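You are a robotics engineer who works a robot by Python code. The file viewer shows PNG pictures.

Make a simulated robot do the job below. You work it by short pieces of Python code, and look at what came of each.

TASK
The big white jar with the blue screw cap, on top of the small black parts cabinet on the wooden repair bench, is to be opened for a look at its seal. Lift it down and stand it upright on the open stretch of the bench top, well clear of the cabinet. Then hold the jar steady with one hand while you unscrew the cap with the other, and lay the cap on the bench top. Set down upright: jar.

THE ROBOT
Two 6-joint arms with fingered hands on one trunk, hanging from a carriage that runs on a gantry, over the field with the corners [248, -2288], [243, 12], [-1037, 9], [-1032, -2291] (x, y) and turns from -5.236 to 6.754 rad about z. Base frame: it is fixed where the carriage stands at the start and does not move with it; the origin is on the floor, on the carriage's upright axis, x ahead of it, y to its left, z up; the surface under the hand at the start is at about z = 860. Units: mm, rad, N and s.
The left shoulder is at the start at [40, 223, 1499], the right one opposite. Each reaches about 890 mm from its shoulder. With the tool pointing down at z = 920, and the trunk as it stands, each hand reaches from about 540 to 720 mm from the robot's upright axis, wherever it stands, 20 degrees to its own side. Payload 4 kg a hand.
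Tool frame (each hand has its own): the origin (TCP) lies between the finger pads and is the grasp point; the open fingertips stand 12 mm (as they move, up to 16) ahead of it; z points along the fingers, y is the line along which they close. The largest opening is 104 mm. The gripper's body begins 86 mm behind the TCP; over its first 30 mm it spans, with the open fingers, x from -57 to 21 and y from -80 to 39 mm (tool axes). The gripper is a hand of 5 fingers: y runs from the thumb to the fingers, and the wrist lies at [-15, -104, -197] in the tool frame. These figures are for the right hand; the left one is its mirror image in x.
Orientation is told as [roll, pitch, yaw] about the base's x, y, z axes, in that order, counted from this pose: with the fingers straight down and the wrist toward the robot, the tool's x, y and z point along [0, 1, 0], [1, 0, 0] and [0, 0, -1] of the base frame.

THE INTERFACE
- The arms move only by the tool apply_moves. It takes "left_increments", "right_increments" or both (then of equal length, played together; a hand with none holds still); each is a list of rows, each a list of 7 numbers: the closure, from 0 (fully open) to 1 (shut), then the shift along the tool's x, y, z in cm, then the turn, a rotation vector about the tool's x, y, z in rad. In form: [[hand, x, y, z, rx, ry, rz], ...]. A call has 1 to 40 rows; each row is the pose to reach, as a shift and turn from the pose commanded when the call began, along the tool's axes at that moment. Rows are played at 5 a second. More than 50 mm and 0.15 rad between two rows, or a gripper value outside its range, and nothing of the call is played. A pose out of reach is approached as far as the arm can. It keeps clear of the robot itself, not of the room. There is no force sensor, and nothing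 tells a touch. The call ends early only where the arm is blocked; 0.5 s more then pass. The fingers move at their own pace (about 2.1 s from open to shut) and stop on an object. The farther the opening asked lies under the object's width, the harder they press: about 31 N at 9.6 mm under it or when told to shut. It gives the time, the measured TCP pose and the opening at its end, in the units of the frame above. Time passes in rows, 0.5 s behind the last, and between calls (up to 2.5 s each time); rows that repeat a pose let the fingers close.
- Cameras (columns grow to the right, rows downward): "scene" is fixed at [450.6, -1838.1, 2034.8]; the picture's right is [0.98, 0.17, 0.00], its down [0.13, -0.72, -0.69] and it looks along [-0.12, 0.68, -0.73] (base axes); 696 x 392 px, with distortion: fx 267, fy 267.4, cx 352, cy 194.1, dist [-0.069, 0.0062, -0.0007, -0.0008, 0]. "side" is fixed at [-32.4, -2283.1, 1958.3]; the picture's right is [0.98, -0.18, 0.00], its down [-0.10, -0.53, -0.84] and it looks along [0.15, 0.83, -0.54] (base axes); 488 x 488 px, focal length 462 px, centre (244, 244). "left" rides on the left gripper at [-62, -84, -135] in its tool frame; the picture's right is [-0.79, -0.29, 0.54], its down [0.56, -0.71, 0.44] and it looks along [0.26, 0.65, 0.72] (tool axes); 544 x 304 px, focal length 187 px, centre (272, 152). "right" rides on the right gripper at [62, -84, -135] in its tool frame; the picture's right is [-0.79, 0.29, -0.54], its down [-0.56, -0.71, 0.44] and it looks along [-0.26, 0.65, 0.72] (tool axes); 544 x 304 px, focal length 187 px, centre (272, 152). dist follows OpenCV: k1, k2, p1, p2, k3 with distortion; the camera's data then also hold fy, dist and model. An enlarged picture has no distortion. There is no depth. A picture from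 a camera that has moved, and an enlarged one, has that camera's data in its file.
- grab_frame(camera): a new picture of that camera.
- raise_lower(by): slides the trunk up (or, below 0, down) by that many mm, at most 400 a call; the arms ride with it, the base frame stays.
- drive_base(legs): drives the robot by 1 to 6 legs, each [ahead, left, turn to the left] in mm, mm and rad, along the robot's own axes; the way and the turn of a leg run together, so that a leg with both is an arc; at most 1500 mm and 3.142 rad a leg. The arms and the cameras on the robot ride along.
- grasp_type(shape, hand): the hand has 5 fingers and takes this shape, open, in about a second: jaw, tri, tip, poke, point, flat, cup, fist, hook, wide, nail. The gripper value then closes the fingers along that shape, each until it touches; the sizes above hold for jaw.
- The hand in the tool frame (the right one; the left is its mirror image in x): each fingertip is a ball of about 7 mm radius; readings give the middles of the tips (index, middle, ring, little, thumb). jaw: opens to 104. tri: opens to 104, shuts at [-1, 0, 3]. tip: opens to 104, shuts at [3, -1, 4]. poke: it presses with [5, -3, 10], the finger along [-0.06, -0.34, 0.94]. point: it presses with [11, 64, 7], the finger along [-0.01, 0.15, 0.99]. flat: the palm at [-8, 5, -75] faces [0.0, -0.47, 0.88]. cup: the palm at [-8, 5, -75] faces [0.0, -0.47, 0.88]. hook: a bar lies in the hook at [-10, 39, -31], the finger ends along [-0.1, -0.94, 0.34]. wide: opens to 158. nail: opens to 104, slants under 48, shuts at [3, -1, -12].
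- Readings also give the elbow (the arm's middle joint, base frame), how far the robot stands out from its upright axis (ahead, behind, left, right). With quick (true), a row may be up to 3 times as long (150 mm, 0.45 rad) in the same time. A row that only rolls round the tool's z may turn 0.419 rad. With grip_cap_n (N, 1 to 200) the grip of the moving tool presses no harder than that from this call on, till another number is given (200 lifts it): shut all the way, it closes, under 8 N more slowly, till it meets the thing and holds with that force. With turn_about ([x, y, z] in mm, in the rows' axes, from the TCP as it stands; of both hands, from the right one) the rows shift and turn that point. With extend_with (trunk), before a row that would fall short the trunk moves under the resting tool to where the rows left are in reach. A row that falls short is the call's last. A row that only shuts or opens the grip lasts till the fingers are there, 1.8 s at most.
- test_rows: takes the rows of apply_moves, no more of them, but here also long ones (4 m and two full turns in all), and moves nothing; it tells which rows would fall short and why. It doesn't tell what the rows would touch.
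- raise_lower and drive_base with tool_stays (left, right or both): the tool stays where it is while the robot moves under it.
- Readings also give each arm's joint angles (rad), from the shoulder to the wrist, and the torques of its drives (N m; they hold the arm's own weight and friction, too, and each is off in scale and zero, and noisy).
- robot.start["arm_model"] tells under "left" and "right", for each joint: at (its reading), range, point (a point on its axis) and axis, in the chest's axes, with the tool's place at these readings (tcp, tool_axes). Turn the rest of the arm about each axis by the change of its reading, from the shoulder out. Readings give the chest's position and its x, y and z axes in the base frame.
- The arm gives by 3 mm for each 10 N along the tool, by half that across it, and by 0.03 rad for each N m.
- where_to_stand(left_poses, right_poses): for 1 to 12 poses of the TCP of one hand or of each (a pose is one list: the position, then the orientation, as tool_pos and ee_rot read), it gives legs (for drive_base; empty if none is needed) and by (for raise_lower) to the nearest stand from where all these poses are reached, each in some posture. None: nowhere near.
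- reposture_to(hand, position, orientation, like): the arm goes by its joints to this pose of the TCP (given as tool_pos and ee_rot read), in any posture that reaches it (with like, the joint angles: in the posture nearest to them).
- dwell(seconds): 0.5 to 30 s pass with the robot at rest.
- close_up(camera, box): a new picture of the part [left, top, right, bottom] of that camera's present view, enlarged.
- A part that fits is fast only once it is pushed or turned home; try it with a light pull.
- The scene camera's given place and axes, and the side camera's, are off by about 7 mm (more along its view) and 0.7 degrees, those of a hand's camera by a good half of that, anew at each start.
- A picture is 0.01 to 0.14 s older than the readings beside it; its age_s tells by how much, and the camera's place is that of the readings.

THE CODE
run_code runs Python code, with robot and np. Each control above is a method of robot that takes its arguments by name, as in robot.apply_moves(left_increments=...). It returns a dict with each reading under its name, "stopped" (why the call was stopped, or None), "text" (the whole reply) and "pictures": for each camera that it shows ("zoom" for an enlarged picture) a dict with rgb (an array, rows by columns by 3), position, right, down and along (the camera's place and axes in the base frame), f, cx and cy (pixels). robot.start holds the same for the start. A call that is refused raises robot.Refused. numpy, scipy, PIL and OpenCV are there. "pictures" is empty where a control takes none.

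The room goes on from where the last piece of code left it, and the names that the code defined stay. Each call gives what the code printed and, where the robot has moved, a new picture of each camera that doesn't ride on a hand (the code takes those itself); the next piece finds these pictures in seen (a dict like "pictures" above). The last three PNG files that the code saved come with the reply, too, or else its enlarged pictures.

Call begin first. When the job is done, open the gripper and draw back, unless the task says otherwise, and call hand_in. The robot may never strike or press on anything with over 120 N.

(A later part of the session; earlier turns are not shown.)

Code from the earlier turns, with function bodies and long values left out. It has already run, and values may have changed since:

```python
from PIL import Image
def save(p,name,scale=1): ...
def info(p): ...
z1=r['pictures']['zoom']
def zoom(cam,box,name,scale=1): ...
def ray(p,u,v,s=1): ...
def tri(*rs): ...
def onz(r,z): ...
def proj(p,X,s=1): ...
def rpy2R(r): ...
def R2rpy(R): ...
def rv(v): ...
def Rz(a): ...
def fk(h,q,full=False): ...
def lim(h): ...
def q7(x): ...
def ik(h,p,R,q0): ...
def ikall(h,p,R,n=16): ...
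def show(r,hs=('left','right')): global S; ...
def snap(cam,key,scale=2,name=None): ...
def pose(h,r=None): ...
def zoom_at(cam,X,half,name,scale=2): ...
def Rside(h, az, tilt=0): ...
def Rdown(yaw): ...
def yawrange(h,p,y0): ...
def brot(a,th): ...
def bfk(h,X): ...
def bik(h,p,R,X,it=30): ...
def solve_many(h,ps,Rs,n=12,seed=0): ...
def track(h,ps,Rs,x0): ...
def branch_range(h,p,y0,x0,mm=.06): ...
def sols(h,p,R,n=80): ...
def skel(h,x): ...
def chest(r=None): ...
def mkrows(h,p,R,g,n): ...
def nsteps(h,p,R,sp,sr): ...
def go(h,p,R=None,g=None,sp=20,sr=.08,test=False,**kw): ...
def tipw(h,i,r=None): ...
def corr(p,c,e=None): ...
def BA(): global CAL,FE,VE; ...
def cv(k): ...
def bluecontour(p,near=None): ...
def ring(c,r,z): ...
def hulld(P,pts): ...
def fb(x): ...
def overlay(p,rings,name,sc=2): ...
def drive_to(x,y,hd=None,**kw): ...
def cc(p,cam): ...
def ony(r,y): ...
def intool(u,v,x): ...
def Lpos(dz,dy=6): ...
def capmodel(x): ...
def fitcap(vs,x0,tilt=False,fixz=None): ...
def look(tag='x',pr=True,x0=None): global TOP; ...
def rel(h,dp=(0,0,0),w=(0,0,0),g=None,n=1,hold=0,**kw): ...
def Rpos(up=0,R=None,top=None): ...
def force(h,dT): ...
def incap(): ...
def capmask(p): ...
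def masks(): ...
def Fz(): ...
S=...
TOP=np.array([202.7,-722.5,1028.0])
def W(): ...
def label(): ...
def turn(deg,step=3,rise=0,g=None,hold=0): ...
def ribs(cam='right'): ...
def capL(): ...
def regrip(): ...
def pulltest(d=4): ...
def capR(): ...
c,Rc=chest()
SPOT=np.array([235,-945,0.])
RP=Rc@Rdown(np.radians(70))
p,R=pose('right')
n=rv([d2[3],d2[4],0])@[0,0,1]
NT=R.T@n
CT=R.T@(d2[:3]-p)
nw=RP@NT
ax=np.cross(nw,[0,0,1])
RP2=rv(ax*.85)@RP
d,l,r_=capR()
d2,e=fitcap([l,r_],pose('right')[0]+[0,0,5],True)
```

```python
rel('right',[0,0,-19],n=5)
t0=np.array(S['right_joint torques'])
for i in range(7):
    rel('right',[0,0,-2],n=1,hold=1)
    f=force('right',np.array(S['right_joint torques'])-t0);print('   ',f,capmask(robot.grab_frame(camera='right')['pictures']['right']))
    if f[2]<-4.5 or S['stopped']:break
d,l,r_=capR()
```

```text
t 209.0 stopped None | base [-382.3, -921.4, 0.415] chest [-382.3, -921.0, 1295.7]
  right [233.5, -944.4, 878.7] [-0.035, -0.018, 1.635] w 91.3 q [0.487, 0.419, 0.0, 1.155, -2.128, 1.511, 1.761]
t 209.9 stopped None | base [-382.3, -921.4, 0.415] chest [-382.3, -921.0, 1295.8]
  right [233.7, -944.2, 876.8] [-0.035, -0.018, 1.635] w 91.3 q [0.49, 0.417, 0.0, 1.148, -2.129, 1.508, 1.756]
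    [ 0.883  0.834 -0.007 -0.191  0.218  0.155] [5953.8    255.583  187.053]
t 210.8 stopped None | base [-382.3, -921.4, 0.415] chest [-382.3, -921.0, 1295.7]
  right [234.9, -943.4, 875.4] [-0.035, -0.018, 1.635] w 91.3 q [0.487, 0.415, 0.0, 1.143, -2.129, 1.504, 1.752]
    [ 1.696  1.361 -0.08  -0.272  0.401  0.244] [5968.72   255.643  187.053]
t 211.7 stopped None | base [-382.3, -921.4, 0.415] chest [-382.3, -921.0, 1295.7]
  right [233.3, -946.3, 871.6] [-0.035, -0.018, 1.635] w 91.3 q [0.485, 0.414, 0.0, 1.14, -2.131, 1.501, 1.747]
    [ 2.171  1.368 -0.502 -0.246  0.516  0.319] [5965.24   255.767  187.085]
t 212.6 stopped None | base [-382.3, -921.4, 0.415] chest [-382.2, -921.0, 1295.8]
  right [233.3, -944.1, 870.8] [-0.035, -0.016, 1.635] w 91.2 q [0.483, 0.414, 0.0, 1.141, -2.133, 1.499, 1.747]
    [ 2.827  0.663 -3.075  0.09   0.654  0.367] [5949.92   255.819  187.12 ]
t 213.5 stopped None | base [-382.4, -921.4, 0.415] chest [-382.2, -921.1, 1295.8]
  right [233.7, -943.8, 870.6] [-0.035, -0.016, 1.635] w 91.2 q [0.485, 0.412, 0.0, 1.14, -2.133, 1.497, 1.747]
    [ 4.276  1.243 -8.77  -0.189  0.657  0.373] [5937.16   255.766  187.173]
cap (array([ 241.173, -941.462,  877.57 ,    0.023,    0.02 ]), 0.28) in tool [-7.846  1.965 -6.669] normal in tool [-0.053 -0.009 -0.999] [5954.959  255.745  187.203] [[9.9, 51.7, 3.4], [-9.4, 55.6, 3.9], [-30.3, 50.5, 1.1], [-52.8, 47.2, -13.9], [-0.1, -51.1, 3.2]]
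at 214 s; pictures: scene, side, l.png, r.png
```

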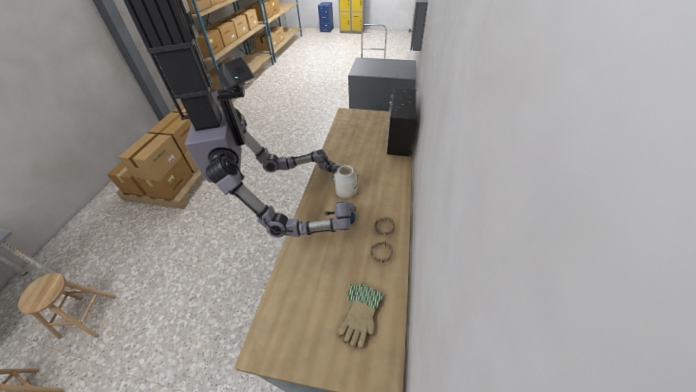

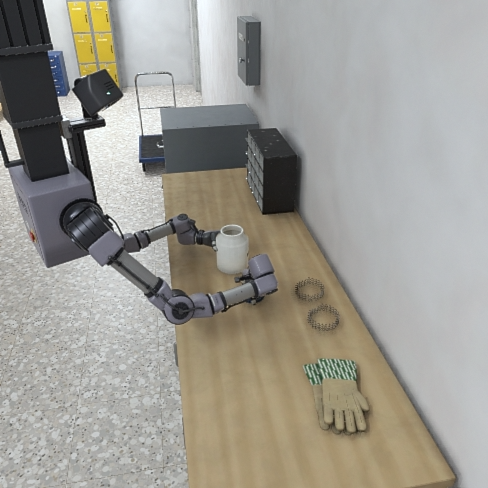

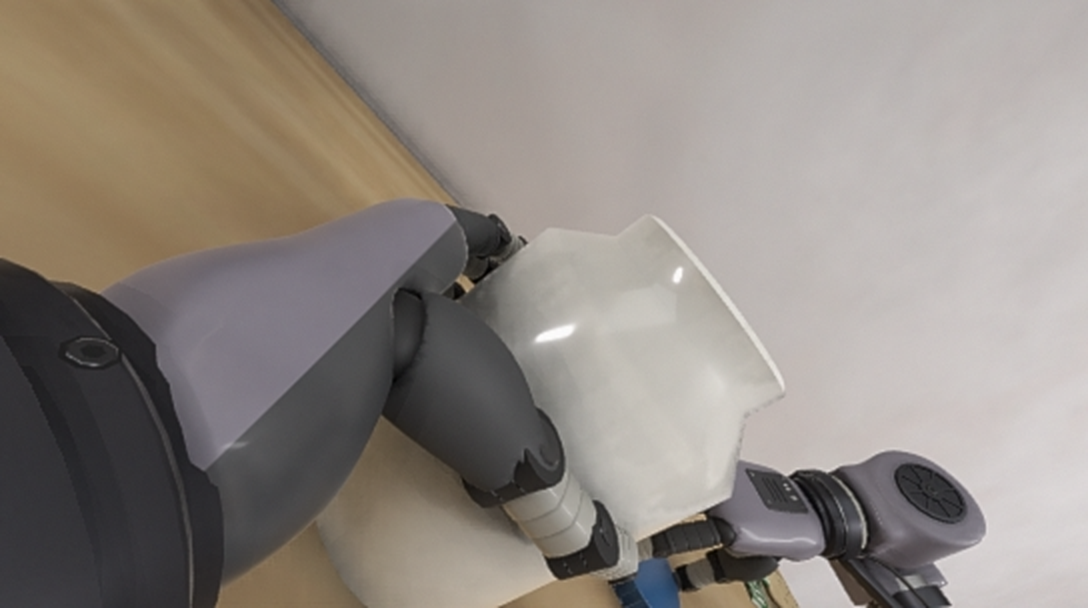

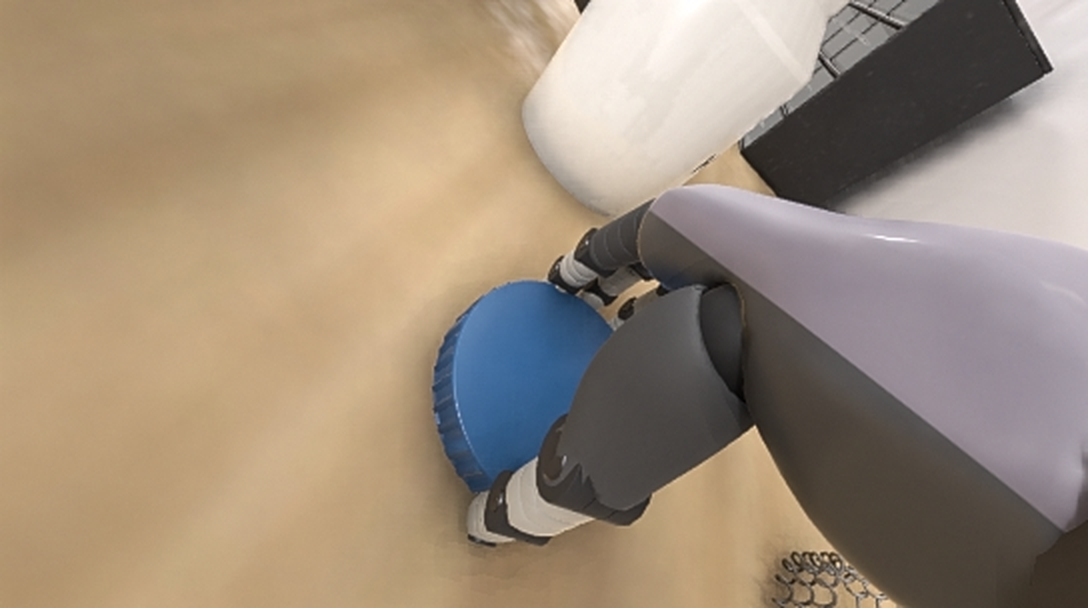

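```python
rel('right',[0,0,1.5],n=1)
rel('right',g=.33,hold=2)
rel('right',g=.2,hold=2)
rel('right',[0,0,40],n=5)
rel('right',[0,-20,170],n=9)
rel('left',g=.155,hold=3)
RL=pose('left')[1]
rel('left',RL@[0,0,-40],n=8)
rel('left',RL@[0,0,-90],n=6)
rel('left',[0,0,100],g=0,n=6,hold=2)
rel('right',g=0,hold=2)
snap('left','lx',name='l.png');snap('right','rx',name='r.png')
b=zoom_at('scene',np.array([220,-830,920.]),42,'b.png')
```

```text
t 214.2 stopped None | base [-382.3, -921.4, 0.415] chest [-382.2, -921.0, 1295.7]
  right [233.7, -943.8, 870.6] [-0.035, -0.016, 1.635] w 91.5 q [0.485, 0.412, 0.0, 1.14, -2.133, 1.497, 1.747]
t 216.3 stopped None | base [-382.3, -921.4, 0.415] chest [-382.3, -921.0, 1295.7]
  right [233.3, -943.8, 871.3] [-0.035, -0.018, 1.635] w 105.0 q [0.485, 0.412, 0.0, 1.136, -2.131, 1.496, 1.744]
t 218.0 stopped None | base [-382.3, -921.4, 0.415] chest [-382.3, -921.0, 1295.8]
  right [233.3, -943.8, 871.2] [-0.035, -0.018, 1.635] w 126.8 q [0.485, 0.412, 0.0, 1.134, -2.131, 1.496, 1.744]
t 219.5 stopped None | base [-382.3, -921.4, 0.415] chest [-382.3, -921.0, 1295.7]
  right [235.3, -943.3, 910.4] [-0.035, -0.018, 1.635] w 126.8 q [0.515, 0.436, 0.0, 1.213, -2.119, 1.567, 1.822]
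t 221.8 stopped None | base [-382.3, -921.4, 0.415] chest [-382.3, -921.0, 1295.7]
  right [234.7, -965.9, 1083.8] [-0.035, -0.018, 1.635] w 126.8 q [0.738, 0.548, 0.0, 1.388, -1.998, 1.862, 2.089]
t 223.7 stopped None | base [-382.3, -921.4, 0.415] chest [-382.2, -921.0, 1295.7]
  left [199.2, -719.3, 952.0] [-1.568, 0.005, 0.413] w 131.0 q [0.372, -0.182, 0.0, 1.312, 1.297, -0.89, 0.157]
t 225.7 stopped None | base [-382.3, -921.4, 0.415] chest [-382.2, -920.9, 1295.7]
  left [181.7, -682.0, 951.0] [-1.568, 0.005, 0.413] w 133.8 q [0.36, -0.094, 0.0, 1.351, 1.367, -0.918, 0.182]
t 227.4 stopped None | base [-382.3, -921.4, 0.415] chest [-382.2, -921.0, 1295.7]
  left [147.6, -598.5, 952.4] [-1.568, 0.005, 0.413] w 133.8 q [0.37, 0.11, 0.0, 1.333, 1.574, -0.963, 0.168]
t 229.3 stopped None | base [-382.4, -921.4, 0.415] chest [-382.1, -921.0, 1295.7]
  left [147.6, -601.1, 1053.2] [-1.568, 0.005, 0.413] w 157.2 q [0.368, 0.099, 0.0, 1.644, 1.354, -0.995, 0.539]
t 230.7 stopped None | base [-382.3, -921.4, 0.415] chest [-382.1, -921.0, 1295.7]
  right [235.1, -965.9, 1083.6] [-0.035, -0.018, 1.635] w 157.6 q [0.738, 0.548, 0.0, 1.386, -1.998, 1.861, 2.089]
at 231 s; pictures: scene, side, l.png, r.png, b.png
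```

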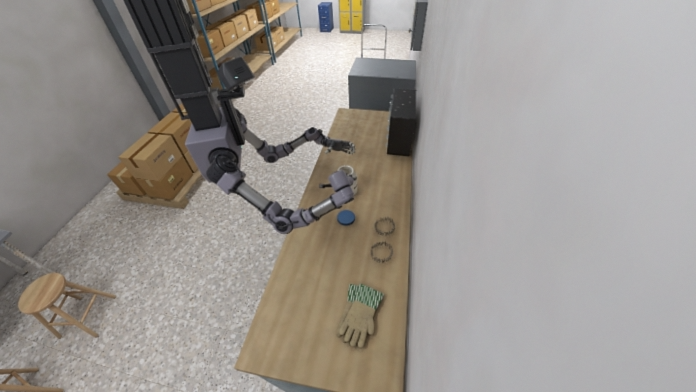

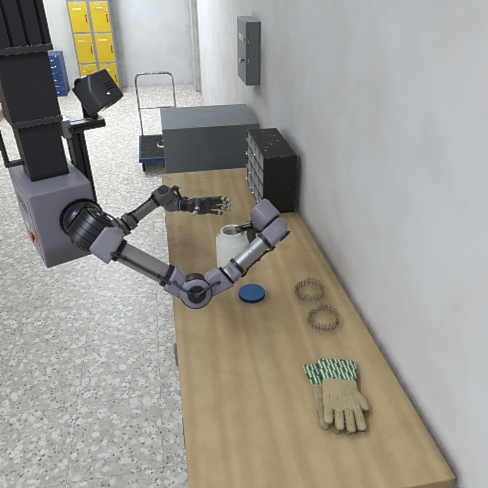

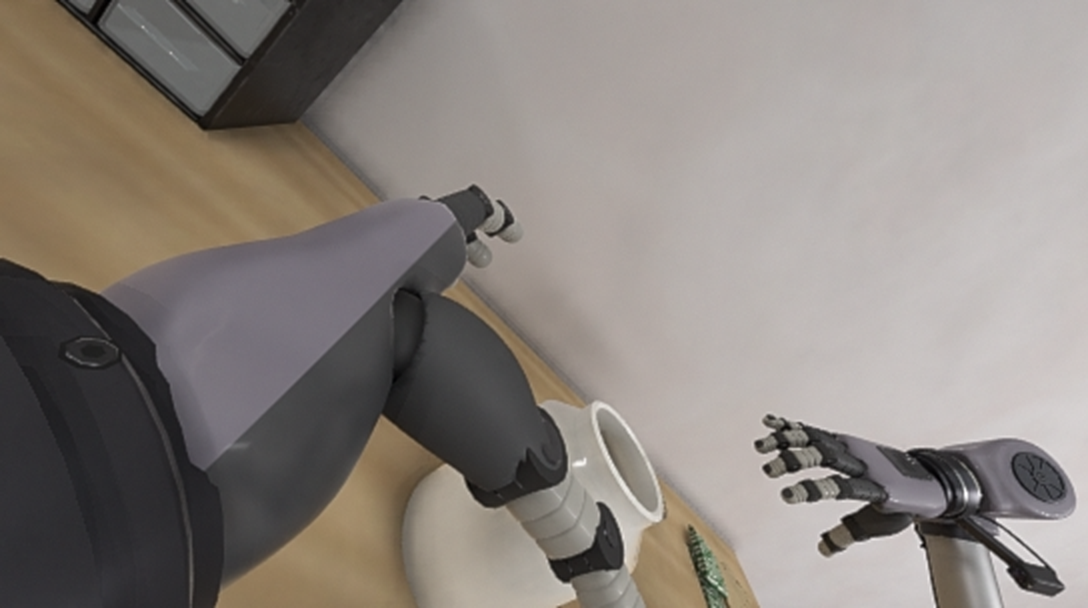

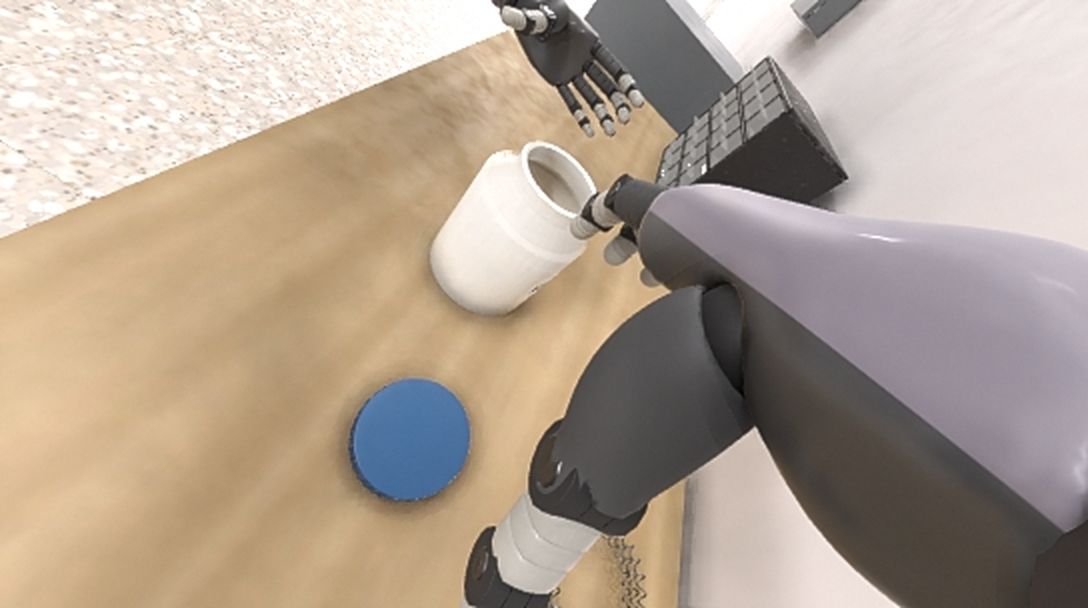

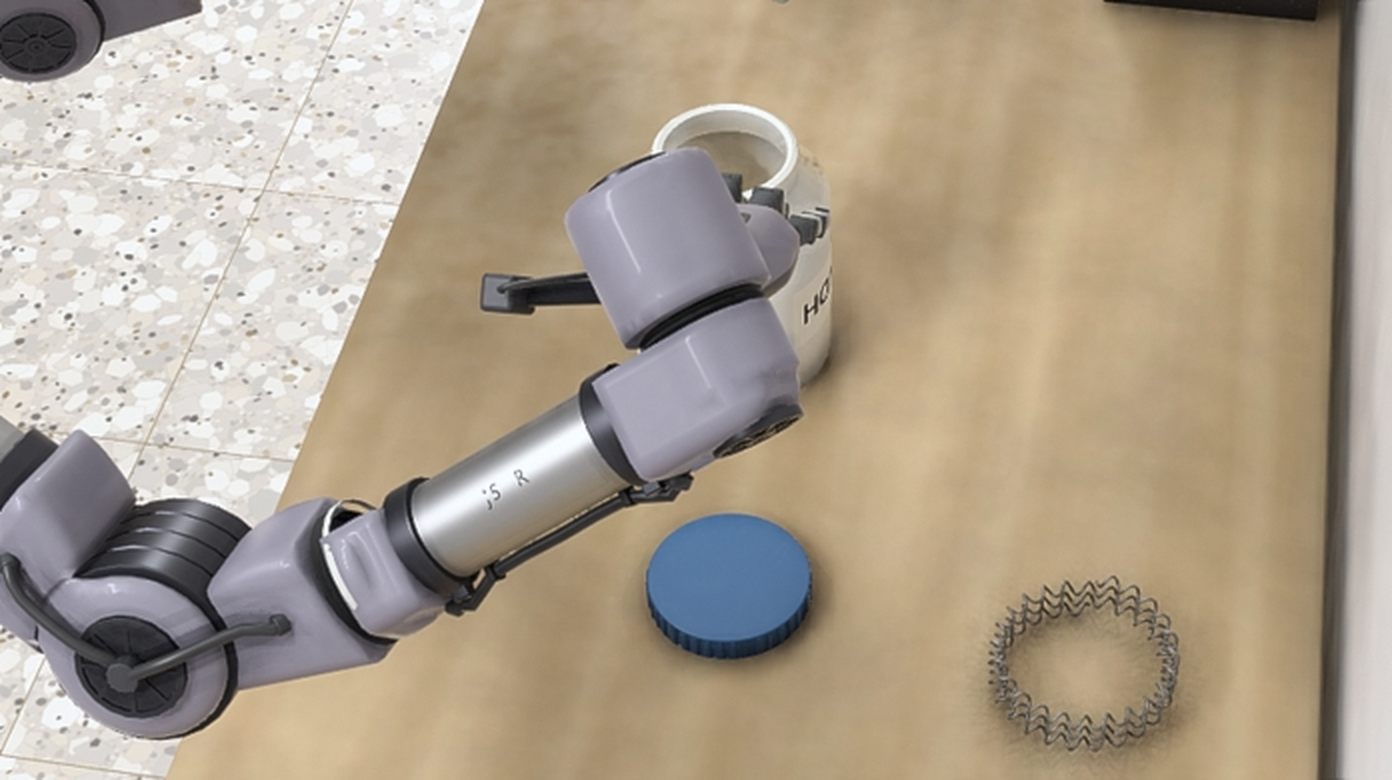

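```python
show(robot.raise_lower(by=200))
c,Rc=chest();drive_to(c[0]-250,c[1])
show(robot.dwell(seconds=2))
b=zoom_at('side',np.array([320,-650,930.]),115,'b.png')
a=zoom_at('scene',np.array([220,-830,920.]),42,'a.png')
e=zoom('side',[205,85,335,215],'z1b.png')
Image.fromarray(np.hstack([np.array(z1['rgb']),np.array(e['rgb'])]).astype(np.uint8)).save('z1b.png')
print(fitcap([cc(a,'scene'),cc(b,'side')],np.array([240,-942,876.]),True))
```

```text
t 233.7 stopped None | base [-382.3, -921.4, 0.415] chest [-381.4, -919.7, 1494.6]
  left [146.9, -599.9, 1252.8] [-1.568, 0.005, 0.413] w 157.1 q [0.368, 0.099, 0.0, 1.649, 1.351, -0.997, 0.545]
  right [234.3, -967.5, 1281.4] [-0.035, -0.018, 1.635] w 157.6 q [0.74, 0.548, 0.0, 1.388, -1.998, 1.864, 2.093]
t 235.8 stopped None | base [-627.4, -924.1, 0.411] chest [-630.0, -920.2, 1496.0]
  left [-102.2, -600.2, 1252.8] [-1.567, 0.004, 0.409] w 157.1 q [0.368, 0.098, 0.0, 1.649, 1.351, -0.997, 0.545]
  right [-14.0, -966.9, 1281.9] [-0.035, -0.018, 1.634] w 157.6 q [0.742, 0.548, 0.0, 1.388, -1.997, 1.864, 2.093]
t 237.8 stopped None | base [-627.9, -924.1, 0.411] chest [-630.4, -920.2, 1496.0]
  left [-102.6, -600.1, 1252.9] [-1.567, 0.004, 0.409] w 157.1 q [0.368, 0.099, 0.0, 1.649, 1.351, -0.997, 0.546]
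  right [-14.5, -966.8, 1282.1] [-0.035, -0.018, 1.634] w 157.6 q [0.742, 0.548, 0.0, 1.388, -1.997, 1.864, 2.093]
(array([ 241.251, -941.383,  878.942,   -0.06 ,   -0.008]), 0.49)
at 238 s; pictures: scene, side, b.png, a.png, z1b.png
```

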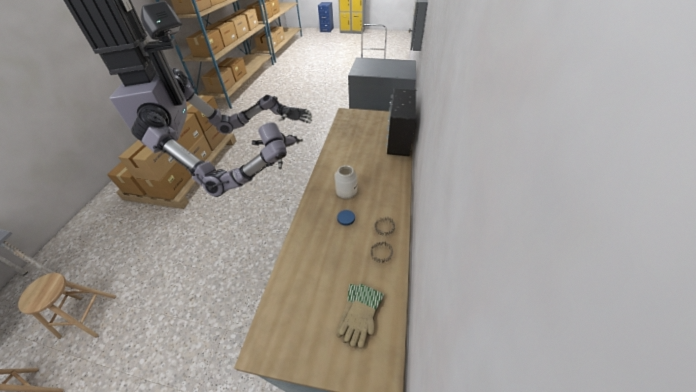

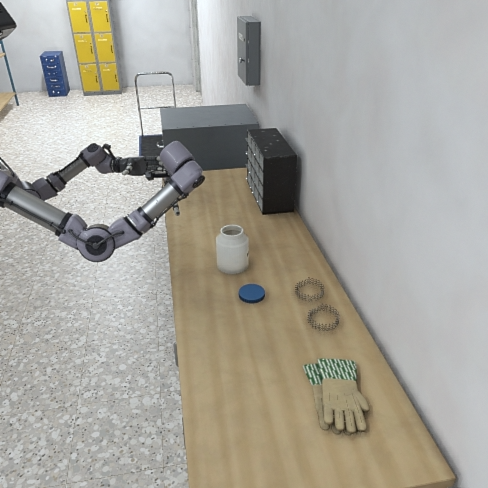

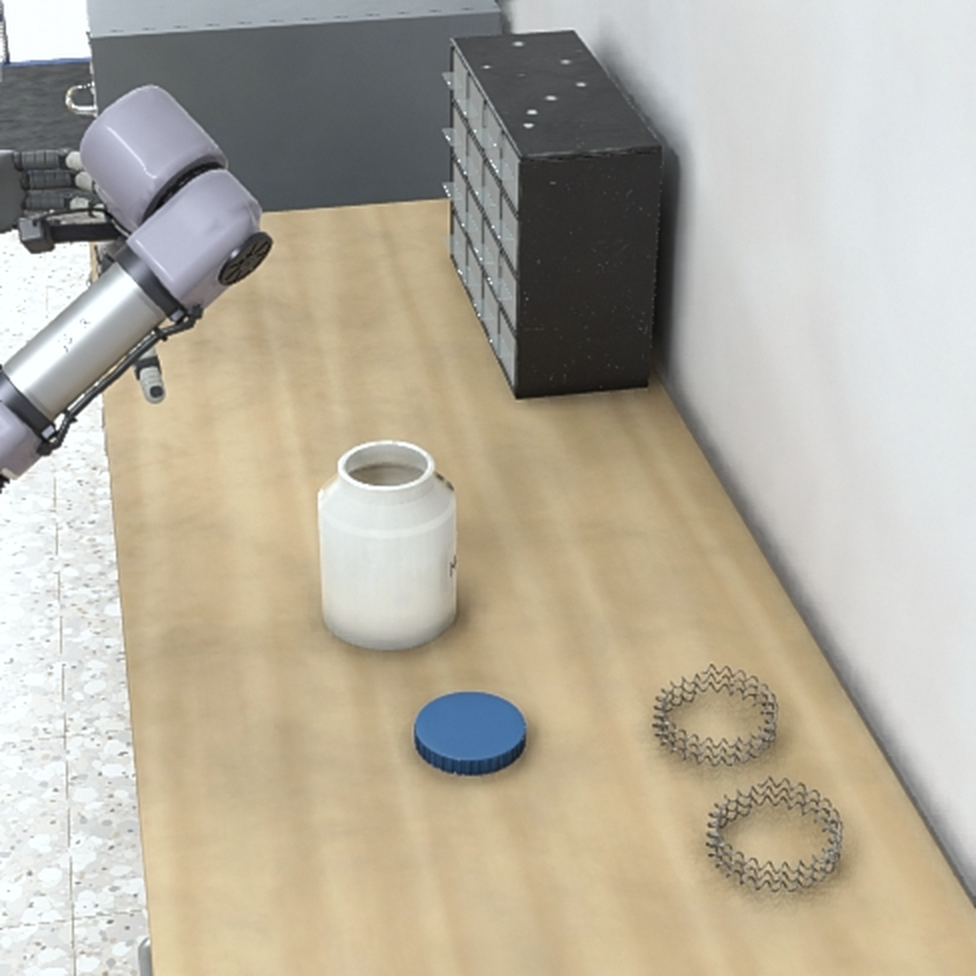

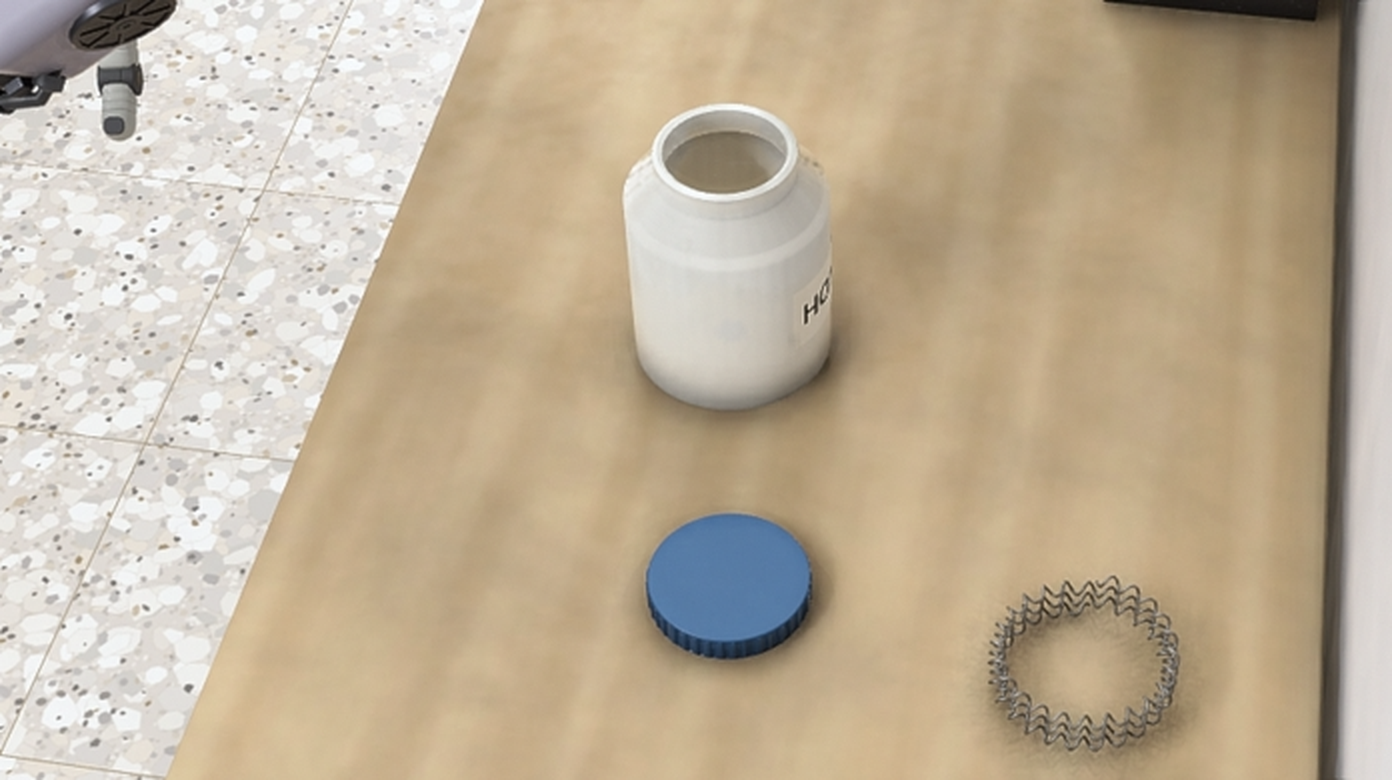

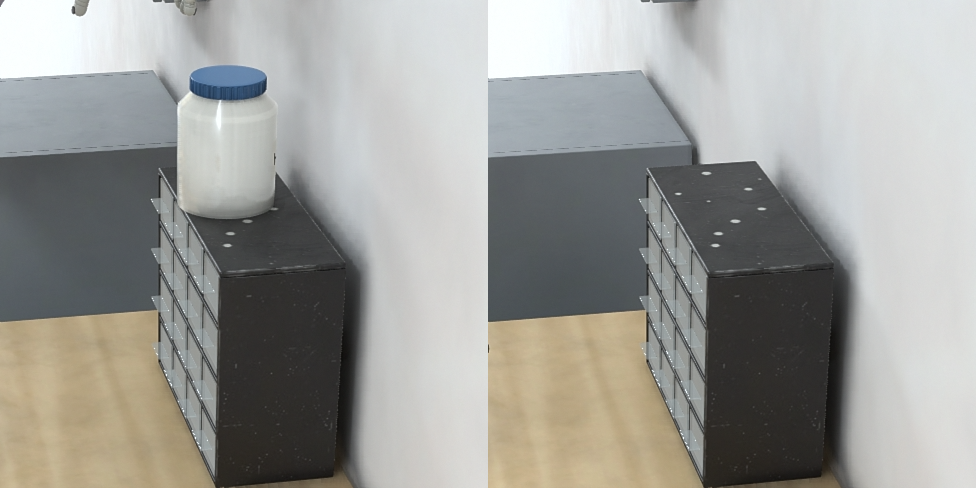

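Request:
hand_in()

```text
Handed in.
```

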